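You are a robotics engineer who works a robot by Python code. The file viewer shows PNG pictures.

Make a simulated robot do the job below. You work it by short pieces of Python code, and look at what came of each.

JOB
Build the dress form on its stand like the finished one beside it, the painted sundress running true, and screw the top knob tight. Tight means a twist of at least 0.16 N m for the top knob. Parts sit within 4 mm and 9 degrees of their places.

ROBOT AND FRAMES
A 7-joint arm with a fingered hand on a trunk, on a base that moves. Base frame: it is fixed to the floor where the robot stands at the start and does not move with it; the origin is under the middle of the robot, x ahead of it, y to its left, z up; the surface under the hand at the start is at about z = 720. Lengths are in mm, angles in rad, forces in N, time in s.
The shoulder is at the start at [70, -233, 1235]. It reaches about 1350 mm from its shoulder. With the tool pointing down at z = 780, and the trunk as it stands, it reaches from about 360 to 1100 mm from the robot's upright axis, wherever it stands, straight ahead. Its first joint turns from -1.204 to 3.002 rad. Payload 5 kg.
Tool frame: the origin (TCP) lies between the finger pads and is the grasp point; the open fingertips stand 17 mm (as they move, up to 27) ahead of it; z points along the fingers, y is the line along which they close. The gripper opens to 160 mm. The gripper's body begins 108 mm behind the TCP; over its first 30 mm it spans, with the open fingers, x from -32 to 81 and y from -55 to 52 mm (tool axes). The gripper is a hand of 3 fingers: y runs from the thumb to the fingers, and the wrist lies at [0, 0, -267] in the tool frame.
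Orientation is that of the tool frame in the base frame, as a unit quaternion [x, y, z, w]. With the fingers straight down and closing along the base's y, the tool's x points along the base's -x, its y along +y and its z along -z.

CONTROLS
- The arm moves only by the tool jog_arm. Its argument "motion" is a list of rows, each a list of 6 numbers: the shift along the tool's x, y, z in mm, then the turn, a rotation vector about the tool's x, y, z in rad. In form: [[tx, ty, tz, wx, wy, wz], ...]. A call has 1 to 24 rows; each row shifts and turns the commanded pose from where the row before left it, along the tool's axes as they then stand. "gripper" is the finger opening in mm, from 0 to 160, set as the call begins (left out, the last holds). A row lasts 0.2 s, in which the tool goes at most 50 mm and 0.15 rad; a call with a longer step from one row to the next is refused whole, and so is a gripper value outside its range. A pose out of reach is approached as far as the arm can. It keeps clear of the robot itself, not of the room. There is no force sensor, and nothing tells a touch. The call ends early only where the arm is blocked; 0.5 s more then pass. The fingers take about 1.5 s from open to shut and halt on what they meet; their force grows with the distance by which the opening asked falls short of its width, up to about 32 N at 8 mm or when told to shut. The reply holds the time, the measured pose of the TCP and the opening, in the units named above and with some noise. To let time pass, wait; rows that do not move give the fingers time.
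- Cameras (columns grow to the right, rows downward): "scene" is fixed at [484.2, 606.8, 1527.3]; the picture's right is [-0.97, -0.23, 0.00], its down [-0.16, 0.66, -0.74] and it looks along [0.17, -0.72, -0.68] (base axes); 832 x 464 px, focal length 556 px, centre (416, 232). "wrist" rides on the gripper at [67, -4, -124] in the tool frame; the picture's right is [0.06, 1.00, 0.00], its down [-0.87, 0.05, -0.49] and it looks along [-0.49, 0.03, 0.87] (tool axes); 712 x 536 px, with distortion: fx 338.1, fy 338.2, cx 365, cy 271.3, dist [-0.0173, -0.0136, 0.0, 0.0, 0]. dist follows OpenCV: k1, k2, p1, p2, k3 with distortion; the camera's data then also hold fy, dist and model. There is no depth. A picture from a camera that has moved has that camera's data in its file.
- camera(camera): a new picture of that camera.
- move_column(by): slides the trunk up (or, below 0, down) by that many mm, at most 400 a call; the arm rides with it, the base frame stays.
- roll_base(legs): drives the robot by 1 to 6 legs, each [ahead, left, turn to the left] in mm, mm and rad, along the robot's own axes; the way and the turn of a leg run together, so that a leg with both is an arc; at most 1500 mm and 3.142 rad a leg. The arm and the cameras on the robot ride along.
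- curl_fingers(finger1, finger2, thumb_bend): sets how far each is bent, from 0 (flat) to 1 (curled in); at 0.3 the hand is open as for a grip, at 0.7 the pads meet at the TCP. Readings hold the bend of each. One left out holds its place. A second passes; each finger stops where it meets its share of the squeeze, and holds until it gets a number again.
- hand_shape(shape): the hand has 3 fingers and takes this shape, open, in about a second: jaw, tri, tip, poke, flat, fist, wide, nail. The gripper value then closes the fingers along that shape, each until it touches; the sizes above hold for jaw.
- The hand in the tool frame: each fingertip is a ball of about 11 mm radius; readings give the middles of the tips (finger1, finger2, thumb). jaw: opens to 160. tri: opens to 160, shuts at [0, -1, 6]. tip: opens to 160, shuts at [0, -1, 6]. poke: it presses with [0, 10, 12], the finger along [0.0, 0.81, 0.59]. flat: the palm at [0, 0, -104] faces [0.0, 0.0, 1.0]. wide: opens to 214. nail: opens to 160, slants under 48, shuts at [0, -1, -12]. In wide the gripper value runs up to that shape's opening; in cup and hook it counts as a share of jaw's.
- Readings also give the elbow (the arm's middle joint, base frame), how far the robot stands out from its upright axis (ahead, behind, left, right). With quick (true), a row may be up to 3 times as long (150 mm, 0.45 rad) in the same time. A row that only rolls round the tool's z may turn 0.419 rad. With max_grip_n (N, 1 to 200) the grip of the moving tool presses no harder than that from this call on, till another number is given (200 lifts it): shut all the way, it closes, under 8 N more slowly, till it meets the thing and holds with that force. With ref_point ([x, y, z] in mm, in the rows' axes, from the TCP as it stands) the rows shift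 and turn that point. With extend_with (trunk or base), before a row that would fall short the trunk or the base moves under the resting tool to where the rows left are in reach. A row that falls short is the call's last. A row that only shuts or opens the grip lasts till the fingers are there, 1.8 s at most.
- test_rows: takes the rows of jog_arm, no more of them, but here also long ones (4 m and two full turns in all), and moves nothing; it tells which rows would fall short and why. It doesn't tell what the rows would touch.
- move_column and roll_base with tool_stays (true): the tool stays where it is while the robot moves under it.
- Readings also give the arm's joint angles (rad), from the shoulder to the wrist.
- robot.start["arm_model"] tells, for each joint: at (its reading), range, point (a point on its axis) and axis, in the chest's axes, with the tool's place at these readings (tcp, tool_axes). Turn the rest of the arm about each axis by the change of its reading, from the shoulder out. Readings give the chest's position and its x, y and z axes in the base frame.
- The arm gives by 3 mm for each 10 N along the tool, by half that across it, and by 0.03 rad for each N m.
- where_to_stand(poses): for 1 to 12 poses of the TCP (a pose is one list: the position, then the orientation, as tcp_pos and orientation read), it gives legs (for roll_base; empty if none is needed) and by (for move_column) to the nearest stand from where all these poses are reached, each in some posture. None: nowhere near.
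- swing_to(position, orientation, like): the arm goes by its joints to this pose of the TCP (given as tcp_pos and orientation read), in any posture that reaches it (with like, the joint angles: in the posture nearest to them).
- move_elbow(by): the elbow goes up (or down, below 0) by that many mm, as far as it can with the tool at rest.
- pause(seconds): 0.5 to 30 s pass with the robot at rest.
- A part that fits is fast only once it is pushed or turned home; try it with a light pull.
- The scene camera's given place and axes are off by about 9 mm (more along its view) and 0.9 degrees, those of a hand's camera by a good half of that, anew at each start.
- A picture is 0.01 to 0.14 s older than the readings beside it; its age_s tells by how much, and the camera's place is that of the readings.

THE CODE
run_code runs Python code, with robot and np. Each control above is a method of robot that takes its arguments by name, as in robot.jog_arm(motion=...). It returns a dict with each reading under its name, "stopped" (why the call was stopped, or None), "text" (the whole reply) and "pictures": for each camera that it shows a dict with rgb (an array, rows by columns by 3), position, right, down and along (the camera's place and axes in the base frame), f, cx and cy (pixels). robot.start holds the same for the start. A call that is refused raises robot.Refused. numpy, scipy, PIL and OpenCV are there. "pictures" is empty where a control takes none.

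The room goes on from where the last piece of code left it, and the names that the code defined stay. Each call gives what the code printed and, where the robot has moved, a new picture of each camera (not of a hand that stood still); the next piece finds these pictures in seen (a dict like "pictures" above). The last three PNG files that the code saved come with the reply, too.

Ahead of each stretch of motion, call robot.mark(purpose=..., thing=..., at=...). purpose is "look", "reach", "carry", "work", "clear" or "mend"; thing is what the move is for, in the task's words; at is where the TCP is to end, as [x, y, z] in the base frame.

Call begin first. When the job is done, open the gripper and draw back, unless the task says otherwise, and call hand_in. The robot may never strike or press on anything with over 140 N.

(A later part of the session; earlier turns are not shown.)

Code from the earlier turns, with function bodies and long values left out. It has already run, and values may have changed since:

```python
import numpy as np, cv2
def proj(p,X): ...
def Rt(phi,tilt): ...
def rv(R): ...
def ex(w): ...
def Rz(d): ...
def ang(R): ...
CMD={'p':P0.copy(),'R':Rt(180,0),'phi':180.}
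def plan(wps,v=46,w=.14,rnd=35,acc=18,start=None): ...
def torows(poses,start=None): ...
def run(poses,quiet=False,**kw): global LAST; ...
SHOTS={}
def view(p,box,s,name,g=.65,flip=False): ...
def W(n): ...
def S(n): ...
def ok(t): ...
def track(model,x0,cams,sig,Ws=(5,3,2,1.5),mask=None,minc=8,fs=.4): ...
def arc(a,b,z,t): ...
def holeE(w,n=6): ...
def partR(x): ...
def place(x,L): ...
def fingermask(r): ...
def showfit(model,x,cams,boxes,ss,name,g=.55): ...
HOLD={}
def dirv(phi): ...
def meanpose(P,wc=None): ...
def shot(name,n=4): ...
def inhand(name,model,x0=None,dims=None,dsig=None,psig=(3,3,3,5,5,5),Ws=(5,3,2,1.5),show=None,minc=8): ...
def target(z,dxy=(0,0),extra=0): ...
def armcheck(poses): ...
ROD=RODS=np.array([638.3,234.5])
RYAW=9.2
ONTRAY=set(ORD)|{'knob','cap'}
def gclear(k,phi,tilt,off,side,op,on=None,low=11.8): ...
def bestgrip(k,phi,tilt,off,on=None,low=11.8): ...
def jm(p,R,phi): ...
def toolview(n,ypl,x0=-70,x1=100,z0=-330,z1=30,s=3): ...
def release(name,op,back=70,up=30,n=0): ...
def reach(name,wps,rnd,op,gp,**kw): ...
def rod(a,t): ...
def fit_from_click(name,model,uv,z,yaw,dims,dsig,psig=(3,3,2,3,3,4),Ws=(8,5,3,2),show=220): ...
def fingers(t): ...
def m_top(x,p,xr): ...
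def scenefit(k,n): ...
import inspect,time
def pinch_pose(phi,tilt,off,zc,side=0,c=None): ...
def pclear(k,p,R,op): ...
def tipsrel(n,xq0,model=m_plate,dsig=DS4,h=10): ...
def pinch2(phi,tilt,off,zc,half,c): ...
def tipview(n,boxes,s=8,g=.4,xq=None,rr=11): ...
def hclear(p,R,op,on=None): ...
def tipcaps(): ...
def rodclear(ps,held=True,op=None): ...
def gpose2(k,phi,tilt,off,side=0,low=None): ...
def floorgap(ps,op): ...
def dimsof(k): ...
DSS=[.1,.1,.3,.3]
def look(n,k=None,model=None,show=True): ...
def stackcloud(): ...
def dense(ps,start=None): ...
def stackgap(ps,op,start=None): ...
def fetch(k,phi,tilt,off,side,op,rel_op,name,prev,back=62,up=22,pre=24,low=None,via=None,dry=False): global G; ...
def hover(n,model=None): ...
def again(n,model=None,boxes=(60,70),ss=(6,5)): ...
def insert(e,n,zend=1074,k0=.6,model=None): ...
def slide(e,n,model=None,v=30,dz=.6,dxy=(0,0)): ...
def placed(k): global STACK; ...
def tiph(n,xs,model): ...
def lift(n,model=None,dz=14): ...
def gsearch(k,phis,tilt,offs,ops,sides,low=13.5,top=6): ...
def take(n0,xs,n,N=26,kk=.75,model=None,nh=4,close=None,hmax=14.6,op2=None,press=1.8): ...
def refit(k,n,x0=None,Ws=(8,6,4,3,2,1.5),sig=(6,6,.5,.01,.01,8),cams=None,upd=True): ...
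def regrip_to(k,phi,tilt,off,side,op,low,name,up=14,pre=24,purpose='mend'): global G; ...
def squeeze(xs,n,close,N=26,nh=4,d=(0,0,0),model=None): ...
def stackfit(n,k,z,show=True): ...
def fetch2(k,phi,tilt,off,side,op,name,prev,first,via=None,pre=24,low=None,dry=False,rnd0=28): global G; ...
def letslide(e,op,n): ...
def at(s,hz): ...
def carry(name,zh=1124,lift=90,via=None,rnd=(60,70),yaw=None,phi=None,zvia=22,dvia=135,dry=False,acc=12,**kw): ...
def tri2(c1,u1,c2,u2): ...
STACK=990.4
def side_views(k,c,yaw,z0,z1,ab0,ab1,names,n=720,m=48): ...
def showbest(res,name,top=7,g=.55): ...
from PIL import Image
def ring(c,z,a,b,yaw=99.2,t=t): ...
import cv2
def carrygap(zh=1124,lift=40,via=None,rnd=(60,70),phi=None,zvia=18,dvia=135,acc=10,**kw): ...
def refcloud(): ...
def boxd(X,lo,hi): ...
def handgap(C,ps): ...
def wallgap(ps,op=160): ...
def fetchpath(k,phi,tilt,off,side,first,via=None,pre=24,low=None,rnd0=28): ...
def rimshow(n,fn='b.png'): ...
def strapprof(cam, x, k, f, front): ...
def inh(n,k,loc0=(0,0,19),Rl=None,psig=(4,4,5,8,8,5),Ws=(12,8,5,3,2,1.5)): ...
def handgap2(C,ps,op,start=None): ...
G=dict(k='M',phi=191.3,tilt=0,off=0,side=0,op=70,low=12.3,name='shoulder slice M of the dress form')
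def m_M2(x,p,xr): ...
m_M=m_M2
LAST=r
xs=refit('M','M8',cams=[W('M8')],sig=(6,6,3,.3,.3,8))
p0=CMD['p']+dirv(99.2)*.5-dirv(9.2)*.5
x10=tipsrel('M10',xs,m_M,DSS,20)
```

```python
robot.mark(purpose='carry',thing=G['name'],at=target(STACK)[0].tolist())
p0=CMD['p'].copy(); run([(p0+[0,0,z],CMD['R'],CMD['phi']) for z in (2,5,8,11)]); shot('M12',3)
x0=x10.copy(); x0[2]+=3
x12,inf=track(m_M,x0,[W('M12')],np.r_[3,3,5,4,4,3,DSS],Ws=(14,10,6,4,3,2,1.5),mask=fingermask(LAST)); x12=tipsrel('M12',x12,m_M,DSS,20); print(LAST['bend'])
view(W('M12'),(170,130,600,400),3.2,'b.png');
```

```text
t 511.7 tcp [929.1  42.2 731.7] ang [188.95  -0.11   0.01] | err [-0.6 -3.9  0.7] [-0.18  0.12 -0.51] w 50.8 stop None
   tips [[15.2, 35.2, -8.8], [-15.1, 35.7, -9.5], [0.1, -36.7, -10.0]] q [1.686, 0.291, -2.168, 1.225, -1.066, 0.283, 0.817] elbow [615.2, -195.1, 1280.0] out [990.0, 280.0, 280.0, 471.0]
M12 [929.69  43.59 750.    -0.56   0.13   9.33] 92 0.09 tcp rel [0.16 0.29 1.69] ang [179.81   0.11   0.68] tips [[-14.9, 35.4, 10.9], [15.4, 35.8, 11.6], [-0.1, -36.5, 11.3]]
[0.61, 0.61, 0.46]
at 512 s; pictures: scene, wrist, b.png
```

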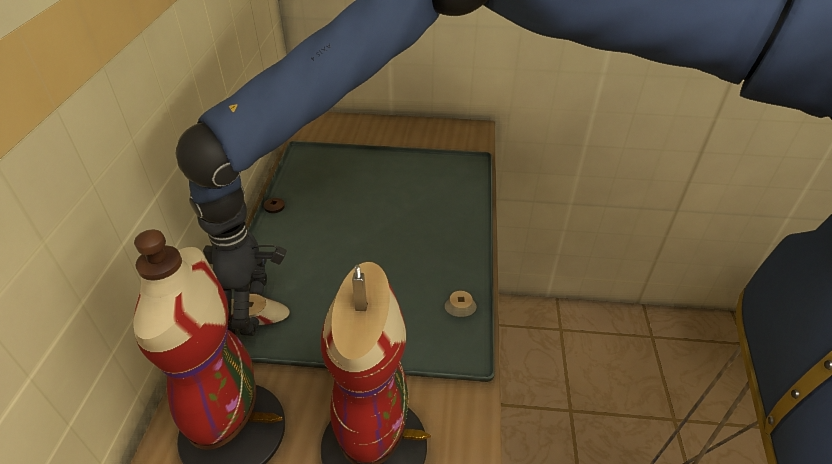

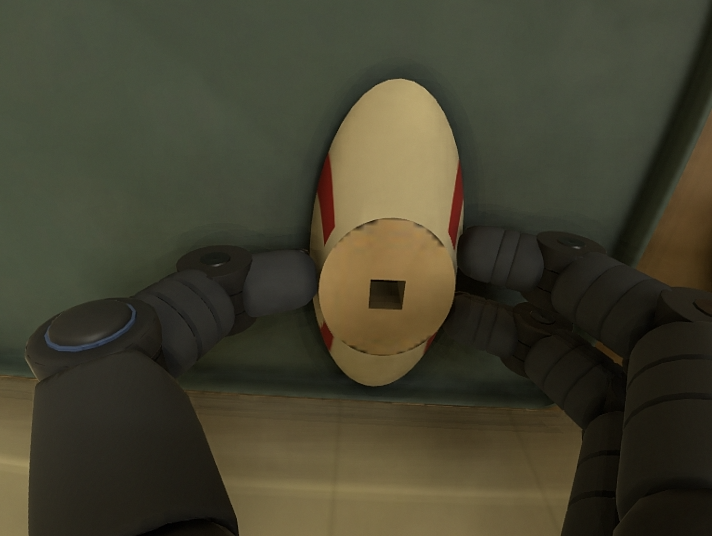

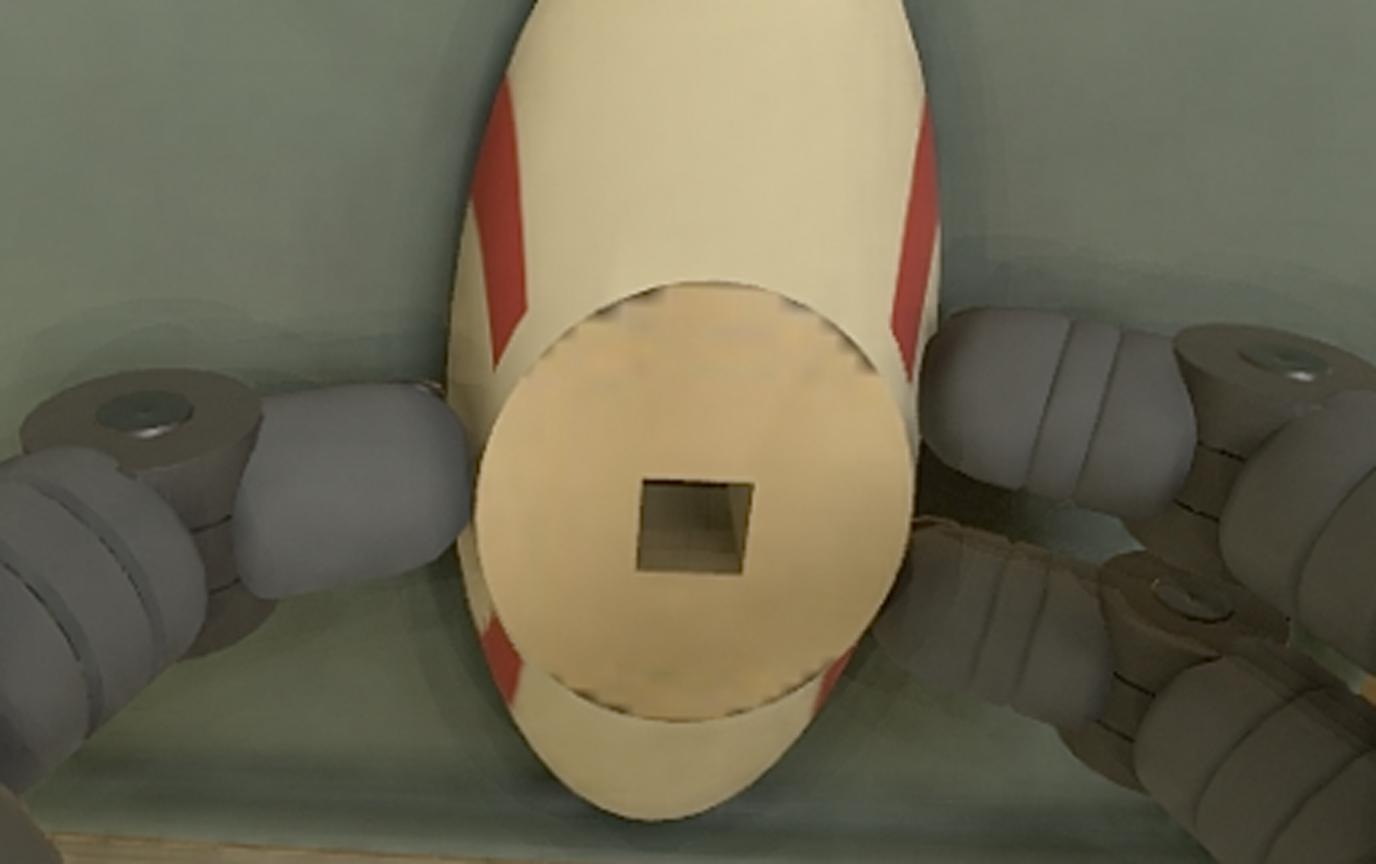

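```python
inhand('M12',m_M,x12,dsig=DSS); ONTRAY.discard('M'); HOLD['yaw']=RYAW+90
hv,Rh=target(1124); print(hv,ang(Rh),HOLD)
ph=ang(Rh)[0]%360; p0=CMD['p'].copy()
wps=[(p0+[-6,0,14],CMD['R'],CMD['phi']),(p0+[-45,-4,20],Rz(14)@CMD['R'],CMD['phi']+14),(np.array([790,30,766.]),Rh,ph)]
ps=plan(wps,rnd=(10,30),acc=7,v=34,w=.105); armcheck(ps); t=robot.test_rows(motion=torows(ps)); print(len(ps),t['text'].split('\n')[0],'wall',wallgap(ps,130),'ref',handgap2(refcloud(),ps,130))
if ok(t) and abs(ph-279)<3:
    run(ps); shot('M13',3); inhand('M13',m_M,None,dimsof('M'),DSS,psig=(3,3,4,6,6,4),Ws=(10,6,4,3,2,1.5),show=190)
```

```text
in hand [ 0.22 -0.32  1.58] world tilt/yaw [-0.6  0.1  9.3] moved [0.14 0.06 0.81] [ 0.4  0.1 -0. ] n 92 med 0.09
[ 637.963  234.668 1125.587] (np.float64(279.0158559525573), np.float64(0.10335386362877247), np.float64(0.6756512806730224)) {'h': 20, 'ab': (np.float64(70.0), np.float64(31.0)), 'yaw': 99.2, 'R': array([[-1.   ,  0.003, -0.002],
       [ 0.003,  1.   ,  0.012],
       [ 0.002,  0.012, -1.   ]]), 'loc': array([ 0.222, -0.325,  1.583])}
   wrist/forearm axis to rod [239. 239.] to finished form 208 joint margin 0.17 last q [ 1.92  0.36 -2.4   1.7  -0.84  0.25 -0.43]
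20 every row is in reach wall 39 ref 53
t 516.0 tcp [788.6  27.5 768. ] ang [278.35  -0.1    0.82] | err [-1.4 -2.5  2. ] [-0.23  0.11 -0.66] w 50.8 stop None
   tips [[15.2, 35.2, -8.8], [-15.1, 35.7, -9.5], [0.1, -36.7, -10.0]] q [1.819, 0.44, -2.213, 1.686, -1.028, 0.171, -0.499] elbow [580.2, -274.5, 1346.8] out [885.0, 280.0, 280.0, 547.0]
   in hand [-0.17 -0.19  2.24] world tilt/yaw [-0.1  0.1 98.7] moved [-0.4   0.14  0.66] [ 0.1 -0.1 -0. ] n 93 med 0.12
at 516 s; pictures: scene, wrist, a.png
```

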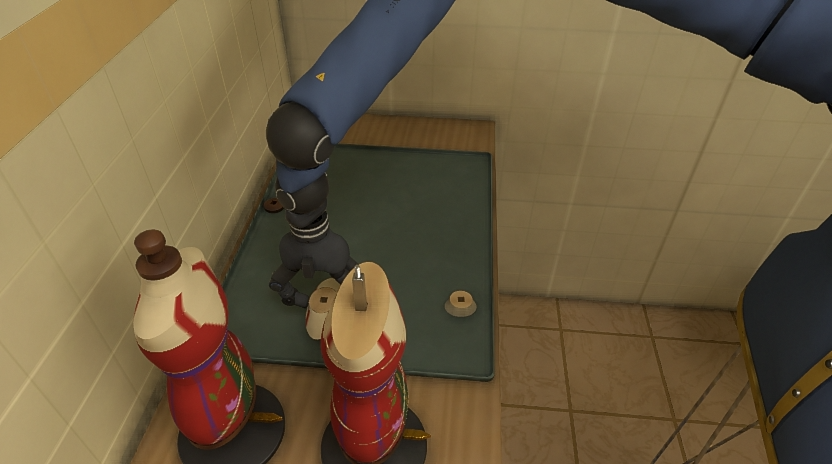

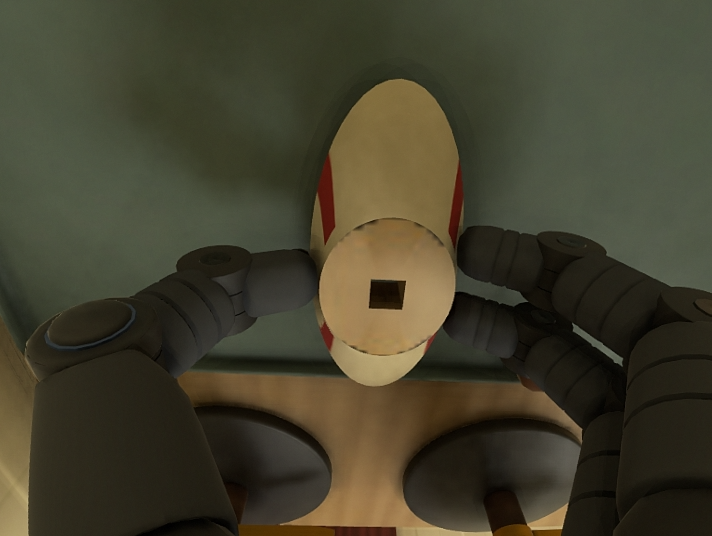

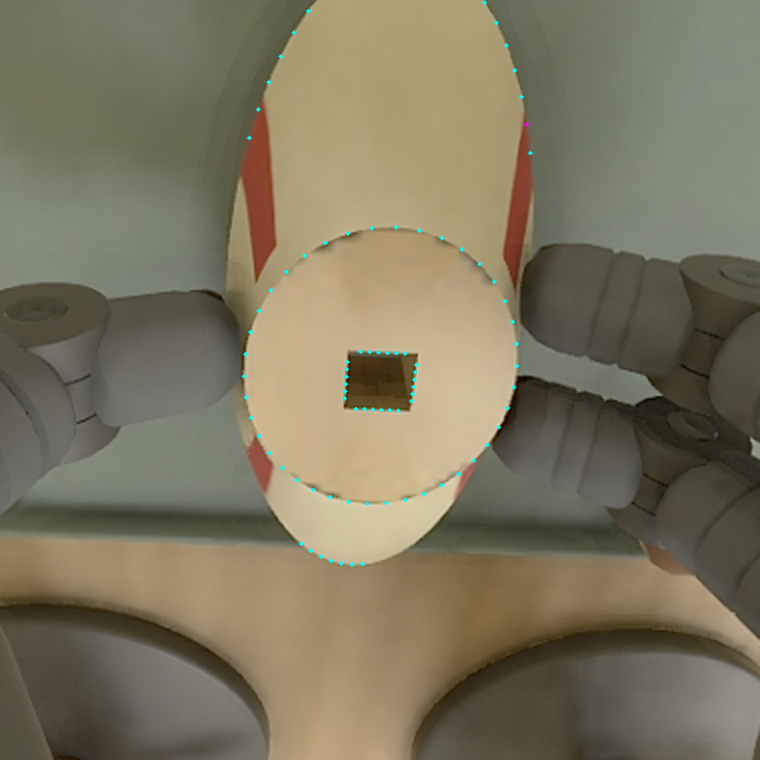

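```python
g=carrygap(lift=0,dvia=165,acc=6,v=36,zvia=20)
if g>25:
    r=carry(G['name'],lift=0,zvia=20,acc=6,v=36,dvia=165)
    if r is not None: e=hover('M14')
```

```text
rows 20 part, fingers to stack (69, 57) to finished form (101, 107)
   wrist/forearm axis to rod [231. 237.] to finished form 218 joint margin 0.16 last q [ 2.22  0.27 -1.85  1.91 -1.27  0.57 -0.09]
20 every row is in reach
fingertips at the last pose, as now bent (base frame): [[607.0, 216.0, 1135.0], [602.0, 245.0, 1135.0], [676.0, 241.0, 1135.0]]
   gaps to rod (fingers, hand, part) [(17.6, 17.2), (49.0, 16.2), (10.0, 19.8)]
t 520.5 tcp [ 639.9  236.7 1127.4] ang [278.27  -0.18   0.91] | err [1.7 2.4 1.2] [-0.23  0.05 -0.7 ] w 24.5 stop None
   tips [[14.8, 20.0, -13.4], [-15.4, 20.0, -14.3], [0.0, -20.8, -14.0]] q [2.26, 0.25, -1.899, 1.908, -1.215, 0.592, -0.068] elbow [505.7, -167.8, 1582.6] out [728.0, 280.0, 280.0, 421.0]
   in hand [ 2.25 -2.35 -4.48] world tilt/yaw [-1.3 -7.4 95.5] moved [ 2.42 -2.16 -6.73] [7.4 2.  3.1] n 27 med 0.24
   seen: under-rod [ 4.4 -0.3] z 1132.3 tilt [-0.94 -5.56] yaw 94.7 dims [30.08 25.06 70.12 30.94] sd [0.25 0.39 0.43 0.46 0.49 0.24] [(30, 0.29), (19, 0.67), (0, 0)]
   true-cmd [1.36 2.19 0.4 ] in hand moved [ 0.49 -0.34 -1.24] [-1.8 -0.7  0.8]
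at 521 s; pictures: scene, wrist, a.png
```

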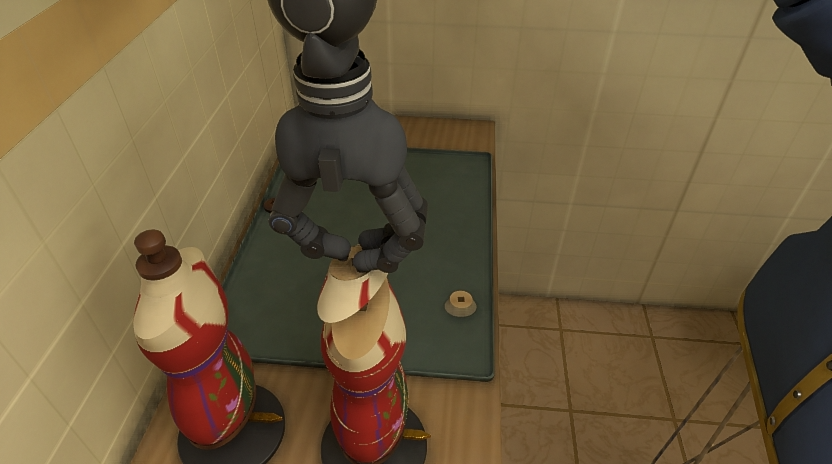

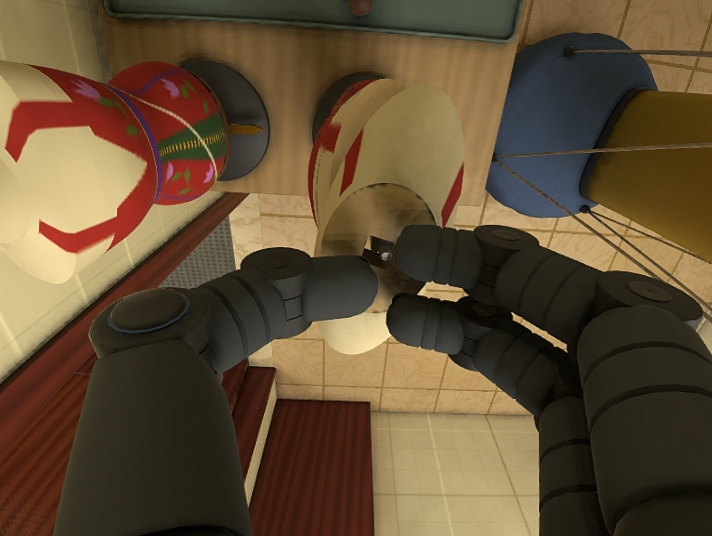

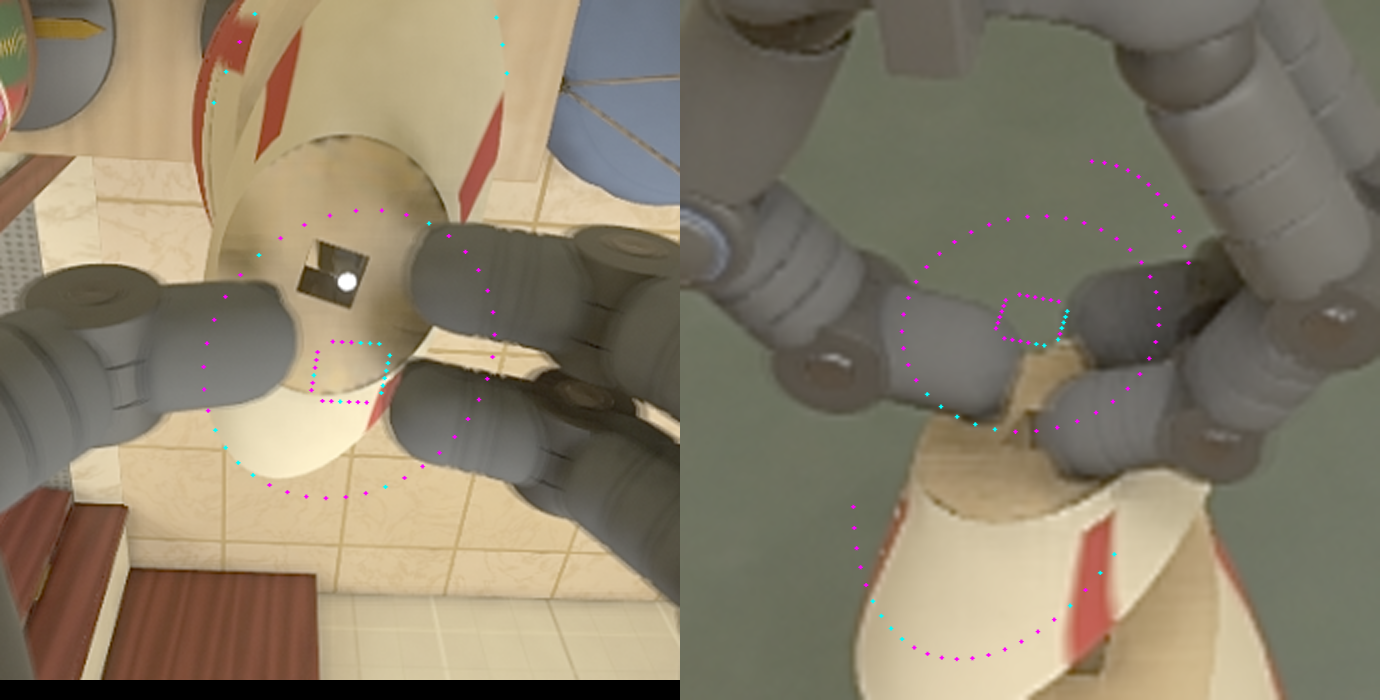

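```python
time.sleep(1.0); shot('M15',4); r=SHOTS['M15'][0]['r']; print(r['time_s'],r['width'],r['fingertips'],SHOTS['M15'][0]['age_s'])
print(robot.test_rows(motion=[[0,0,0,0,0,0]])['text'])
view(W('M15'),(270,60,520,380),3.6,'a.png'); view(S('M15'),(295,215,425,385),7,'b.png');
```

```text
520.5 24.5 [[14.8, 20.0, -13.4], [-15.4, 20.0, -14.3], [0.0, -20.8, -14.0]] 0.035
every row is in reach
fingertips at the last pose, as now bent (base frame): [[629.0, 219.0, 1138.0], [626.0, 249.0, 1138.0], [654.0, 238.0, 1139.0]]
at 521 s; pictures: scene, wrist, a.png, b.png
```

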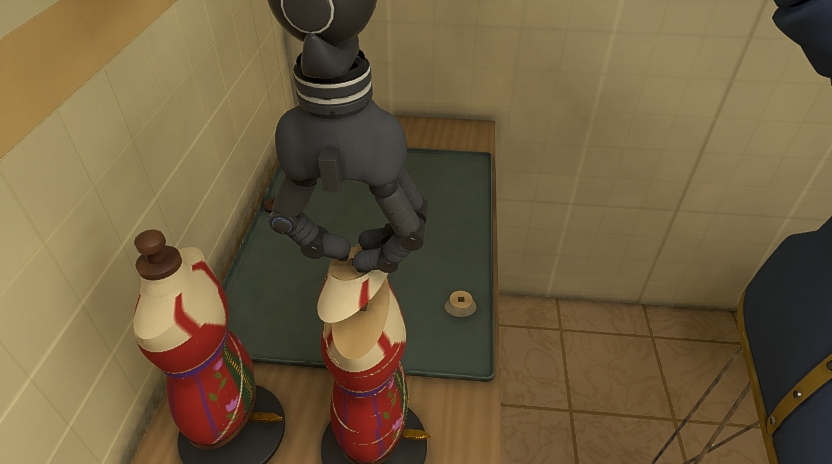

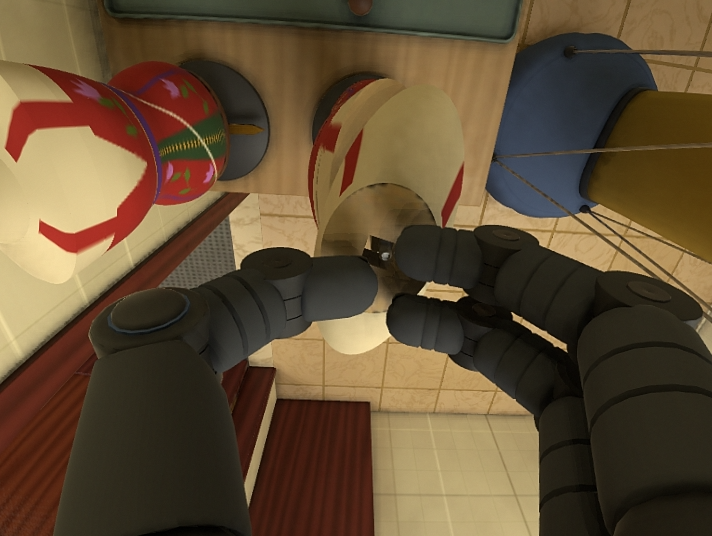

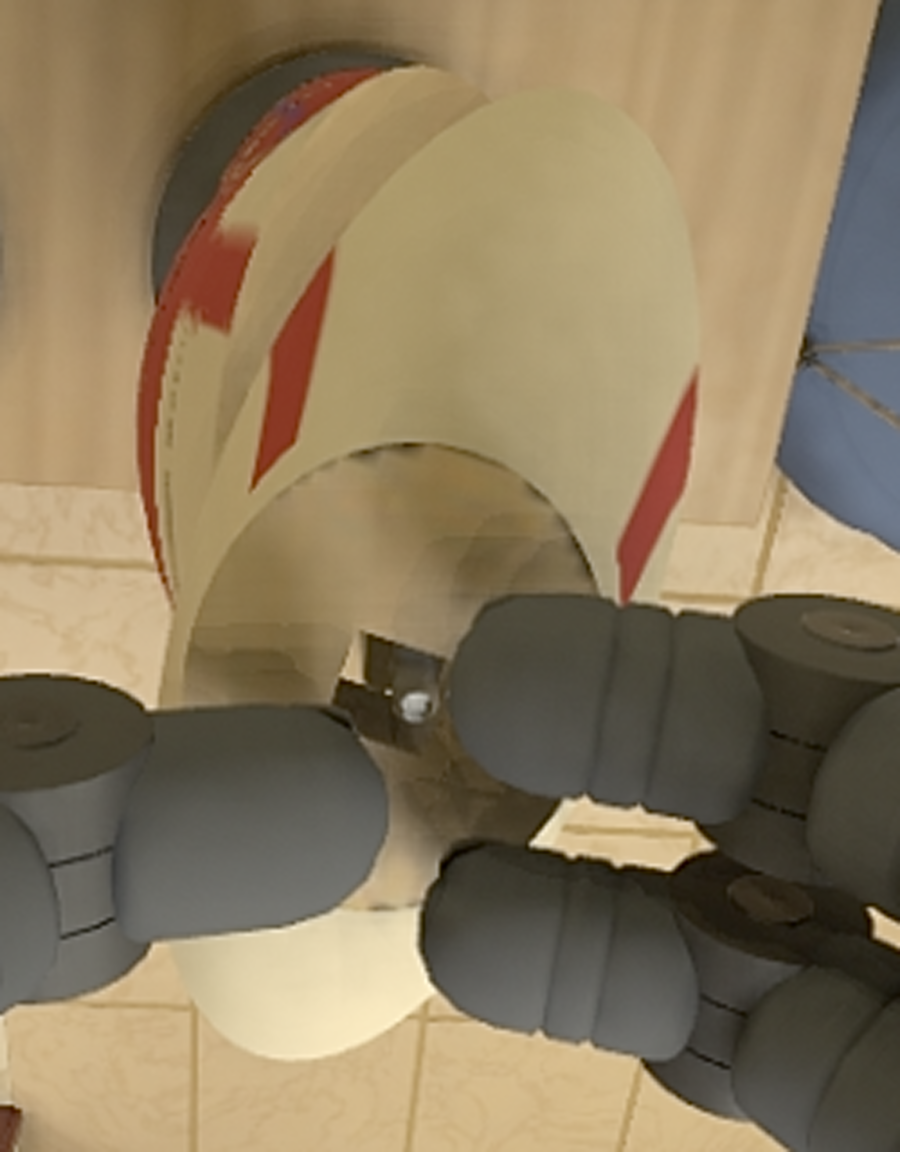

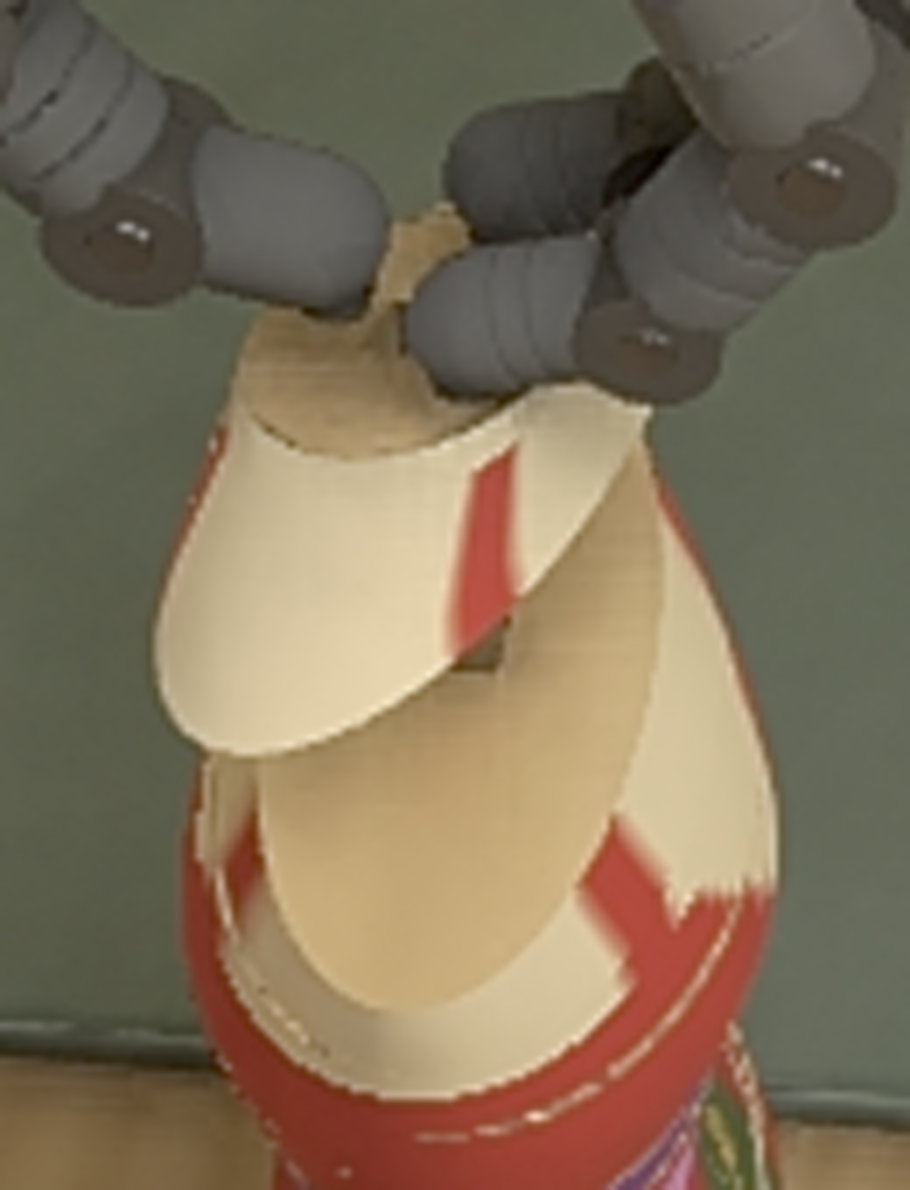

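```python
w=W('M15'); s=S('M15'); rr=dict(LAST); pm,Rm=meanpose(SHOTS['M15'][0])
rr['fingertips']=[(Rm.T@(np.array(t_)-pm)).tolist() for t_ in ([629,219,1138],[626,249,1138],[654,238,1139])]; print(np.round(rr['fingertips'],1),pm)
def darkmask(c,X):
    uv=proj(c,X); im=c['rgb'].astype(float); sat=(im[...,0]-im[...,2])/(im[...,0]+8); g=(sat<.2)&(im[...,0]<150)
    g=cv2.dilate(g.astype(np.uint8),np.ones((5,5),np.uint8)); u_=np.clip(uv.round().astype(int),0,[im.shape[1]-1,im.shape[0]-1]); return g[u_[:,1],u_[:,0]]==0
def m_M3(x,p,xr):
    a,b,a0,b0=x[6:10]; c=partR(xr).T@(p['position']-xr[:3]); t=np.linspace(0,2*np.pi,40,endpoint=False)
    L=[arc(a,b,0,t)]+holeE(12.54); t=np.linspace(0,2*np.pi,70,endpoint=False)
    Xb,Tb=arc(xr[8],xr[9],-20,t); Xt,_=arc(xr[6],xr[7],0,t); n=np.cross(Tb,Xt-Xb); n/=np.linalg.norm(n,axis=1)[:,None]; v=c-Xb; v/=np.linalg.norm(v,axis=1)[:,None]
    vis=((n*v).sum(1)>.2)
    if vis.any(): L.append(arc(a0,b0,-20,t[vis]))
    return place(x,L)
c0=tri2(w,(377.4,252),s,(355.7,262.9)); print(c0)
c0=np.array(c0[0] if isinstance(c0,tuple) else c0)
res=[]
for tx in (-12,0,12):
    for ty in (-12,0,12):
        x,inf=track(m_M3,np.r_[c0[:3],tx,ty,85,dimsof('M')],[w,s],np.r_[4,4,4,8,8,6,DSS],Ws=(12,8,5,3,2,1.5),mask=darkmask); res.append((inf['n'],inf['med'],x)); print(inf['n'],inf['med'],x[:6].round(1))
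xM=max(res,key=lambda a:a[0]-100*a[1])[2]; xM,inf=track(m_M3,xM,[w,s],np.r_[4,4,4,8,8,6,DSS],Ws=(3,2,1.5),mask=darkmask)
showfit(m_M3,xM,[w,s],[(270,60,520,380),(305,230,405,345)],[3,8],'a.png'); Rp=partR(xM); print(xM.round(2),'axis',Rp[:,2].round(3),'underside centre',(xM[:3]-20*Rp[:,2]).round(1))
```

```text
[[ 15.1  12.3 -10.8]
 [-15.   10.8 -10.9]
 [  0.  -15.2 -12.3]] [ 638.729  235.734 1126.946]
[ 640.966  232.352 1116.647]
114 0.15 [ 642.9  232.  1117.8    6.3    9.8   85. ]
106 0.26 [ 643.8  231.5 1118.9    5.2    8.6   86.1]
105 0.31 [ 642.9  230.8 1121.4   -0.8   15.6   79.5]
113 0.16 [ 642.9  232.  1117.8    6.3    9.7   85. ]
139 0.19 [ 642.   232.2 1118.     6.4    8.3   84.6]
139 0.19 [ 642.   232.2 1118.     6.4    8.3   84.6]
112 0.16 [ 642.9  232.  1117.8    6.3    9.7   85. ]
139 0.19 [ 642.   232.2 1118.     6.4    8.3   84.6]
139 0.19 [ 642.   232.2 1118.     6.4    8.3   84.6]
[ 642.02  232.16 1117.99    6.36    8.35   84.63   29.98   24.78   69.77   30.86] axis [ 0.145 -0.11   0.983] underside centre [ 639.1  234.4 1098.3]
at 521 s; pictures: a.png
```

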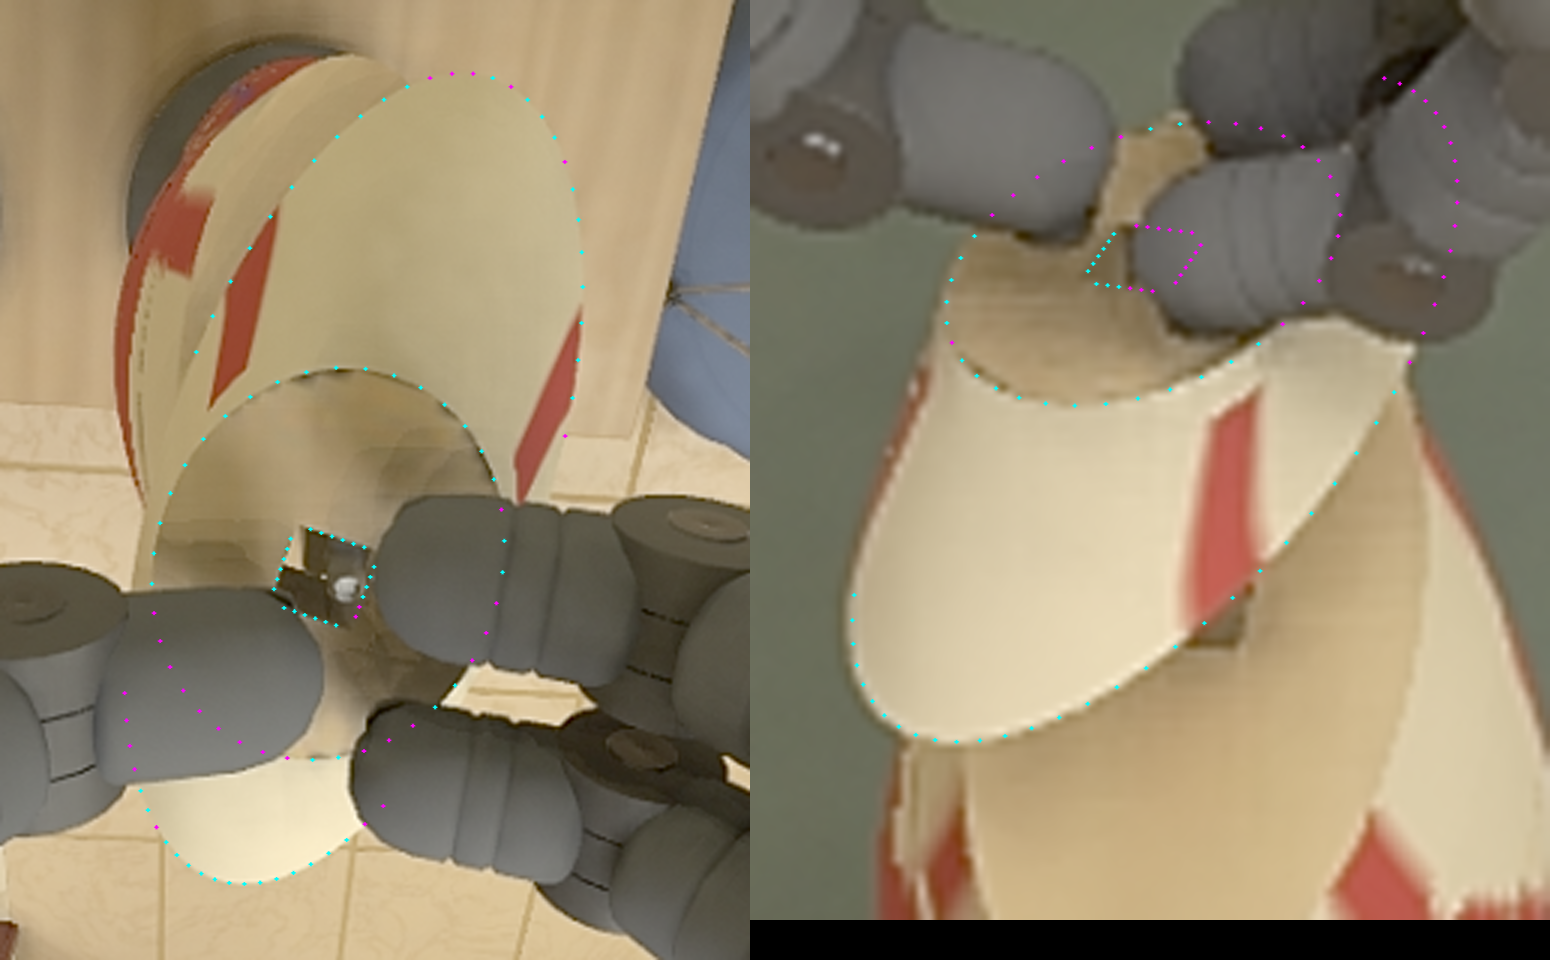

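```python
ep=np.array([1.0,1.9,.6]); eR=rv(Rm@CMD['R'].T); print(np.degrees(eR))
Rl=ex(-eR*.8)@Rt(279,0)
def at_(dx,dy,z,R=Rl,ph=279): return (np.array([ROD[0]+dx,ROD[1]+dy,z])-ep,R,ph)
robot.mark(purpose='mend',thing=G['name'],at=[ROD[0],ROD[1],1118])
run([at_(1.5,-.3,1126.5),at_(2.8,-1.6,1125),at_(3,-1.8,1123),at_(2.2,-1.3,1121.3),at_(1.0,-.6,1119.6),at_(.2,-.1,1118.3)],gripper=22); shot('M16',4)
w=W('M16'); s=S('M16'); res=[]
for x0 in (xM[:6],np.r_[ROD,1119.5,0,0,86],np.r_[ROD,1119.5,0,0,92],np.r_[ROD,1070.4,0,0,96]):
    x,inf=track(m_M3,np.r_[x0,dimsof('M')],[w,s],np.r_[4,4,4,6,6,6,DSS],Ws=(10,7,5,3,2,1.5),mask=darkmask); res.append((inf['n'],inf['med'],x)); print(inf['n'],inf['med'],x[:6].round(1))
xM=max(res,key=lambda a:a[0]-100*a[1])[2]; showfit(m_M3,xM,[w,s],[(270,60,520,380),(305,230,405,345)],[3,8],'a.png')
```

```text
[-0.15   0.161 -0.558]
t 522.7 tcp [ 639.2  232.8 1118. ] ang [278.76  -0.57  -0.04] | err [1.7 0.3 0.3] [-0.68  0.   -0.69] w 22.2 stop None
   tips [[14.6, 21.9, -11.6], [-14.6, 21.3, -12.0], [0.8, -23.1, -12.5]] q [2.253, 0.255, -1.902, 1.929, -1.21, 0.56, -0.061] elbow [504.2, -169.8, 1578.6] out [728.0, 280.0, 280.0, 423.0]
71 0.48 [ 642.4  232.  1117.1    9.8   11.    87.9]
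57 0.45 [ 635.3  234.9 1123.4   -2.1   -1.2   87.3]
60 0.67 [ 635.7  233.  1125.6   -0.7  -10.3  100.5]
193 0.22 [ 638.5  234.7 1070.5   -0.2    0.1   97.9]
at 523 s; pictures: scene, wrist, a.png
```

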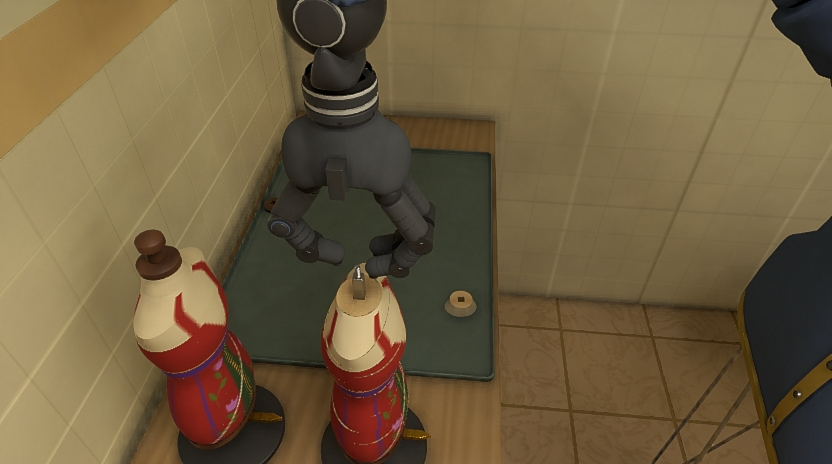

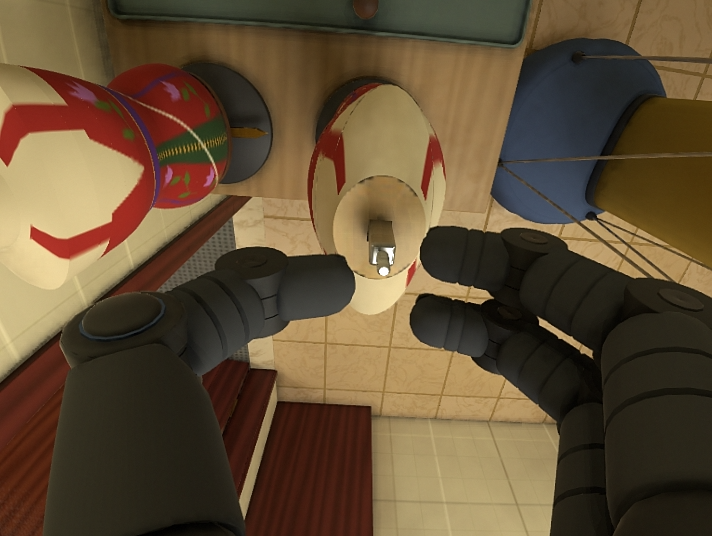

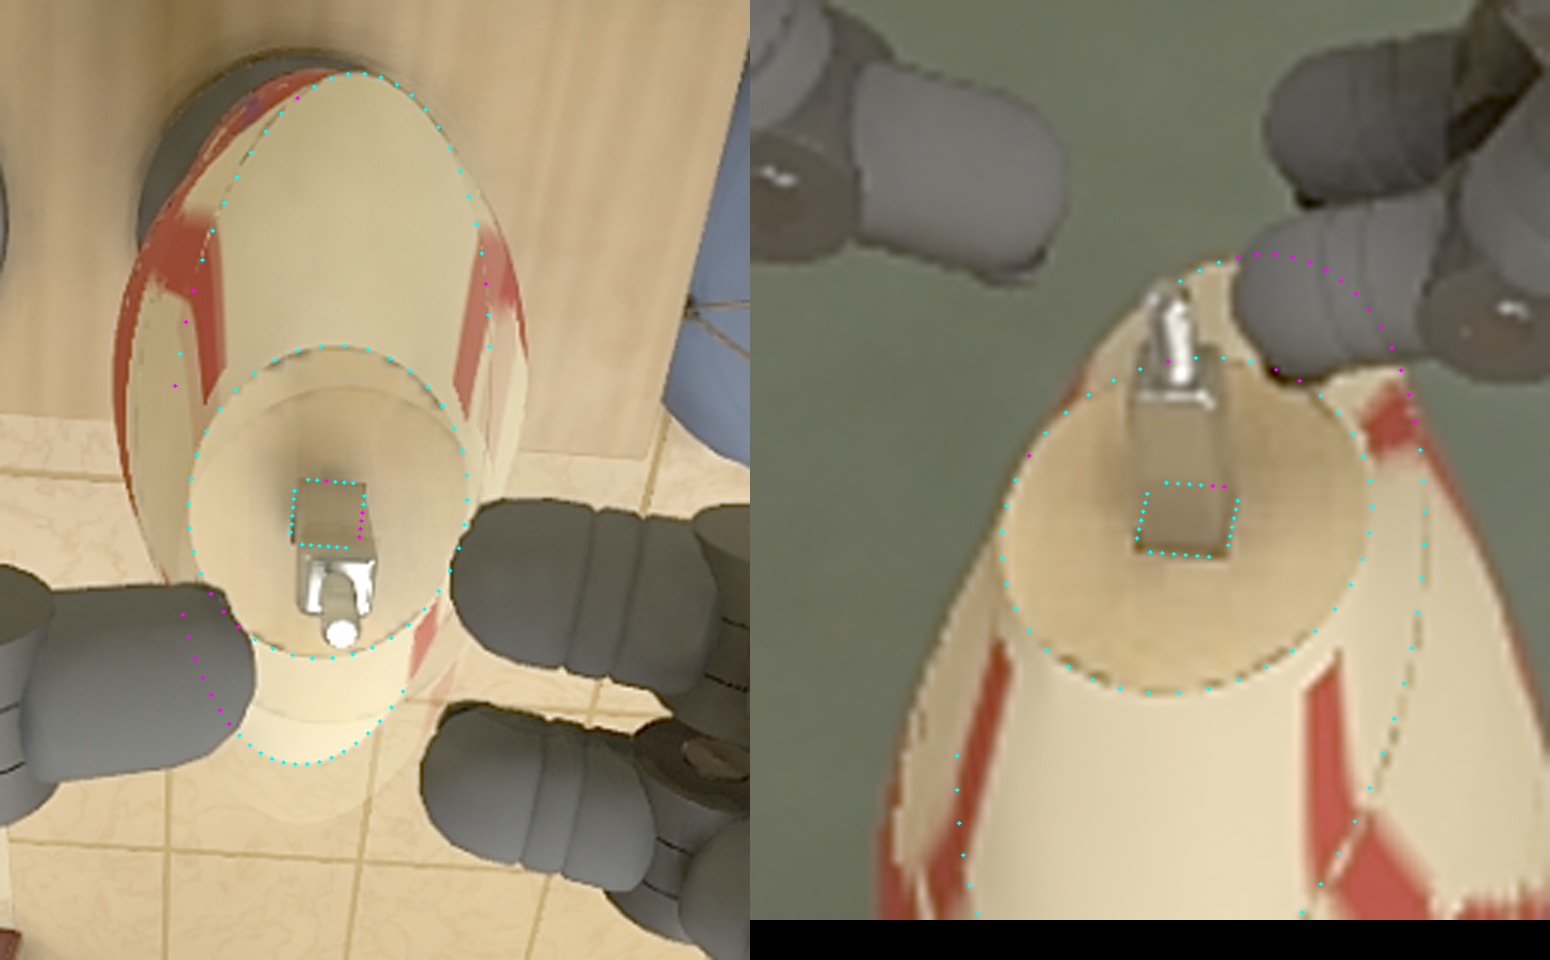

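```python
placed('M'); print(STACK,ONTRAY)
def crop(c,X,half,sc,gain=1.5):
    uv=proj(c,np.array([X],float))[0]; x0,y0=int(uv[0])-half,int(uv[1])-half; im=np.pad(c['rgb'].astype(np.uint8),((100,100),(100,100),(0,0)))[y0+100:y0+100+2*half,x0+100:x0+100+2*half]
    return np.clip(cv2.resize(im,None,fx=sc,fy=sc,interpolation=cv2.INTER_CUBIC).astype(float)*gain,0,255).astype(np.uint8)
A_=[crop(W('J4'),[856,263,1112],50,5,1.2),crop(W('E4'),[856,263,1112],50,5,1.2),crop(S('J3'),[856,263,1112],42,6,1.4)[:500,:500]]
B_=[crop(W('E2'),[679,79,742],50,5,1.8),crop(W('H5'),[679,79,742],25,10,1.8),crop(W('M13'),[679,79,742],50,5,1.8)]
Image.fromarray(np.vstack([np.hstack(A_),np.hstack(B_)])).save('a.png')
# which stored hand pictures see the knob or the cap from close by
for nm,X in (('knob',[679,79,742.]),('cap',[1016,-251.5,732.])):
    L=[]
    for n in SHOTS:
        try: c=W(n)
        except Exception: continue
        v=np.array(X)-c['position']; z=v@c['along']
        if z>30:
            uv=proj(c,np.array([X]))[0]
            if 20<uv[0]<690 and 20<uv[1]<515 and np.linalg.norm(v)<330 and fingermask(SHOTS[n][0]['r'])(c,np.array([X]))[0]: L.append((round(np.linalg.norm(v)),n,uv.round().tolist()))
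    print(nm,sorted(L)[:14])
```

```text
1070.4 {'N', 'knob', 'cap'}
knob [(118, 'r11', [293.0, 336.0]), (118, 'r12', [280.0, 349.0]), (129, 'r13', [572.0, 50.0]), (133, 'r10', [571.0, 40.0]), (142, 'r21', [662.0, 129.0]), (142, 'r22', [657.0, 128.0]), (148, 'r3', [82.0, 214.0]), (148, 'r4', [81.0, 215.0]), (149, 'r5', [85.0, 214.0]), (149, 'r6', [84.0, 215.0]), (149, 'r8', [85.0, 211.0]), (153, 'r23', [636.0, 101.0]), (156, 'r7', [100.0, 185.0]), (156, 'u4', [109.0, 147.0])]
cap [(166, 'p8', [64.0, 228.0]), (168, 'p11', [77.0, 261.0]), (172, 'p9', [85.0, 279.0]), (172, 'p9a', [85.0, 279.0]), (185, 'p12', [118.0, 237.0]), (185, 'p13', [118.0, 237.0]), (190, 'p10', [127.0, 250.0]), (193, 'p7', [82.0, 327.0]), (193, 'p7a', [82.0, 327.0]), (210, 'p6', [121.0, 293.0]), (221, 'J0', [479.0, 25.0]), (231, 'p2', [223.0, 410.0]), (231, 'p3', [223.0, 410.0]), (243, 'p4', [232.0, 386.0])]
at 523 s; pictures: a.png
```

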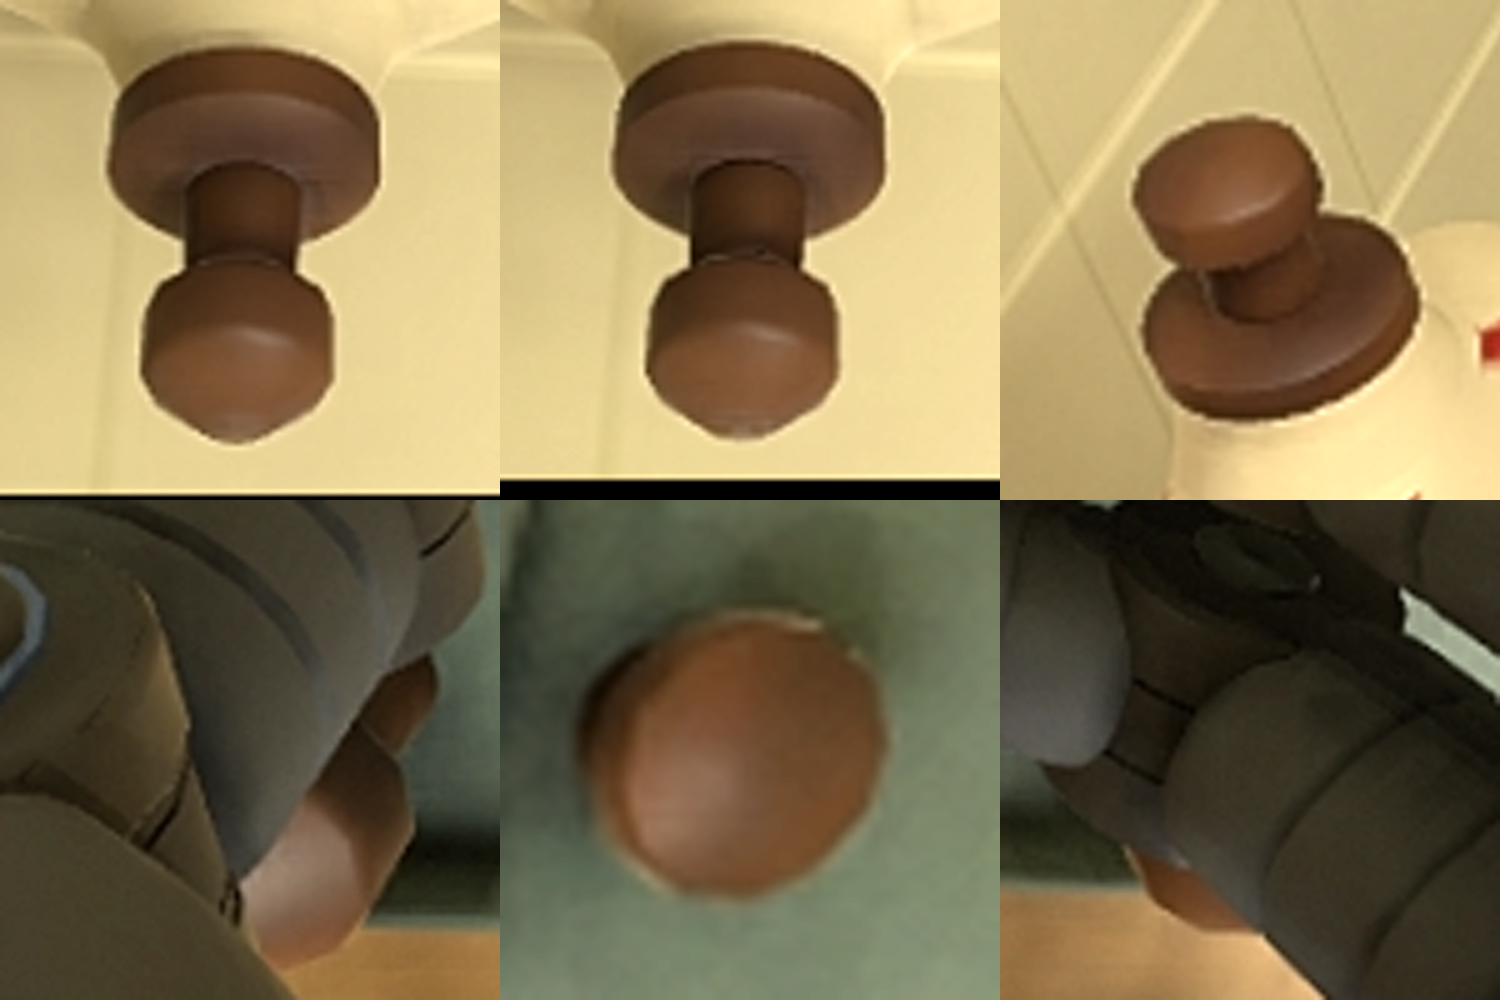

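```python
A_=[crop(W(n),[679,79,742],80,3,1.6) for n in ('r11','r13','r21')]
B_=[crop(W(n),[679,79,742],80,3,1.6) for n in ('r3','r7','u4')]
Image.fromarray(np.vstack([np.hstack(A_),np.hstack(B_)])).save('a.png')
A_=[crop(W(n),[1016,-251.5,732.],80,3,1.7) for n in ('p8','p9','p7')]
B_=[crop(W(n),[1016,-251.5,732.],80,3,1.7) for n in ('p6','p2','p4')]
Image.fromarray(np.vstack([np.hstack(A_),np.hstack(B_)])).save('b.png')
```

```text
at 523 s; pictures: a.png, b.png
```

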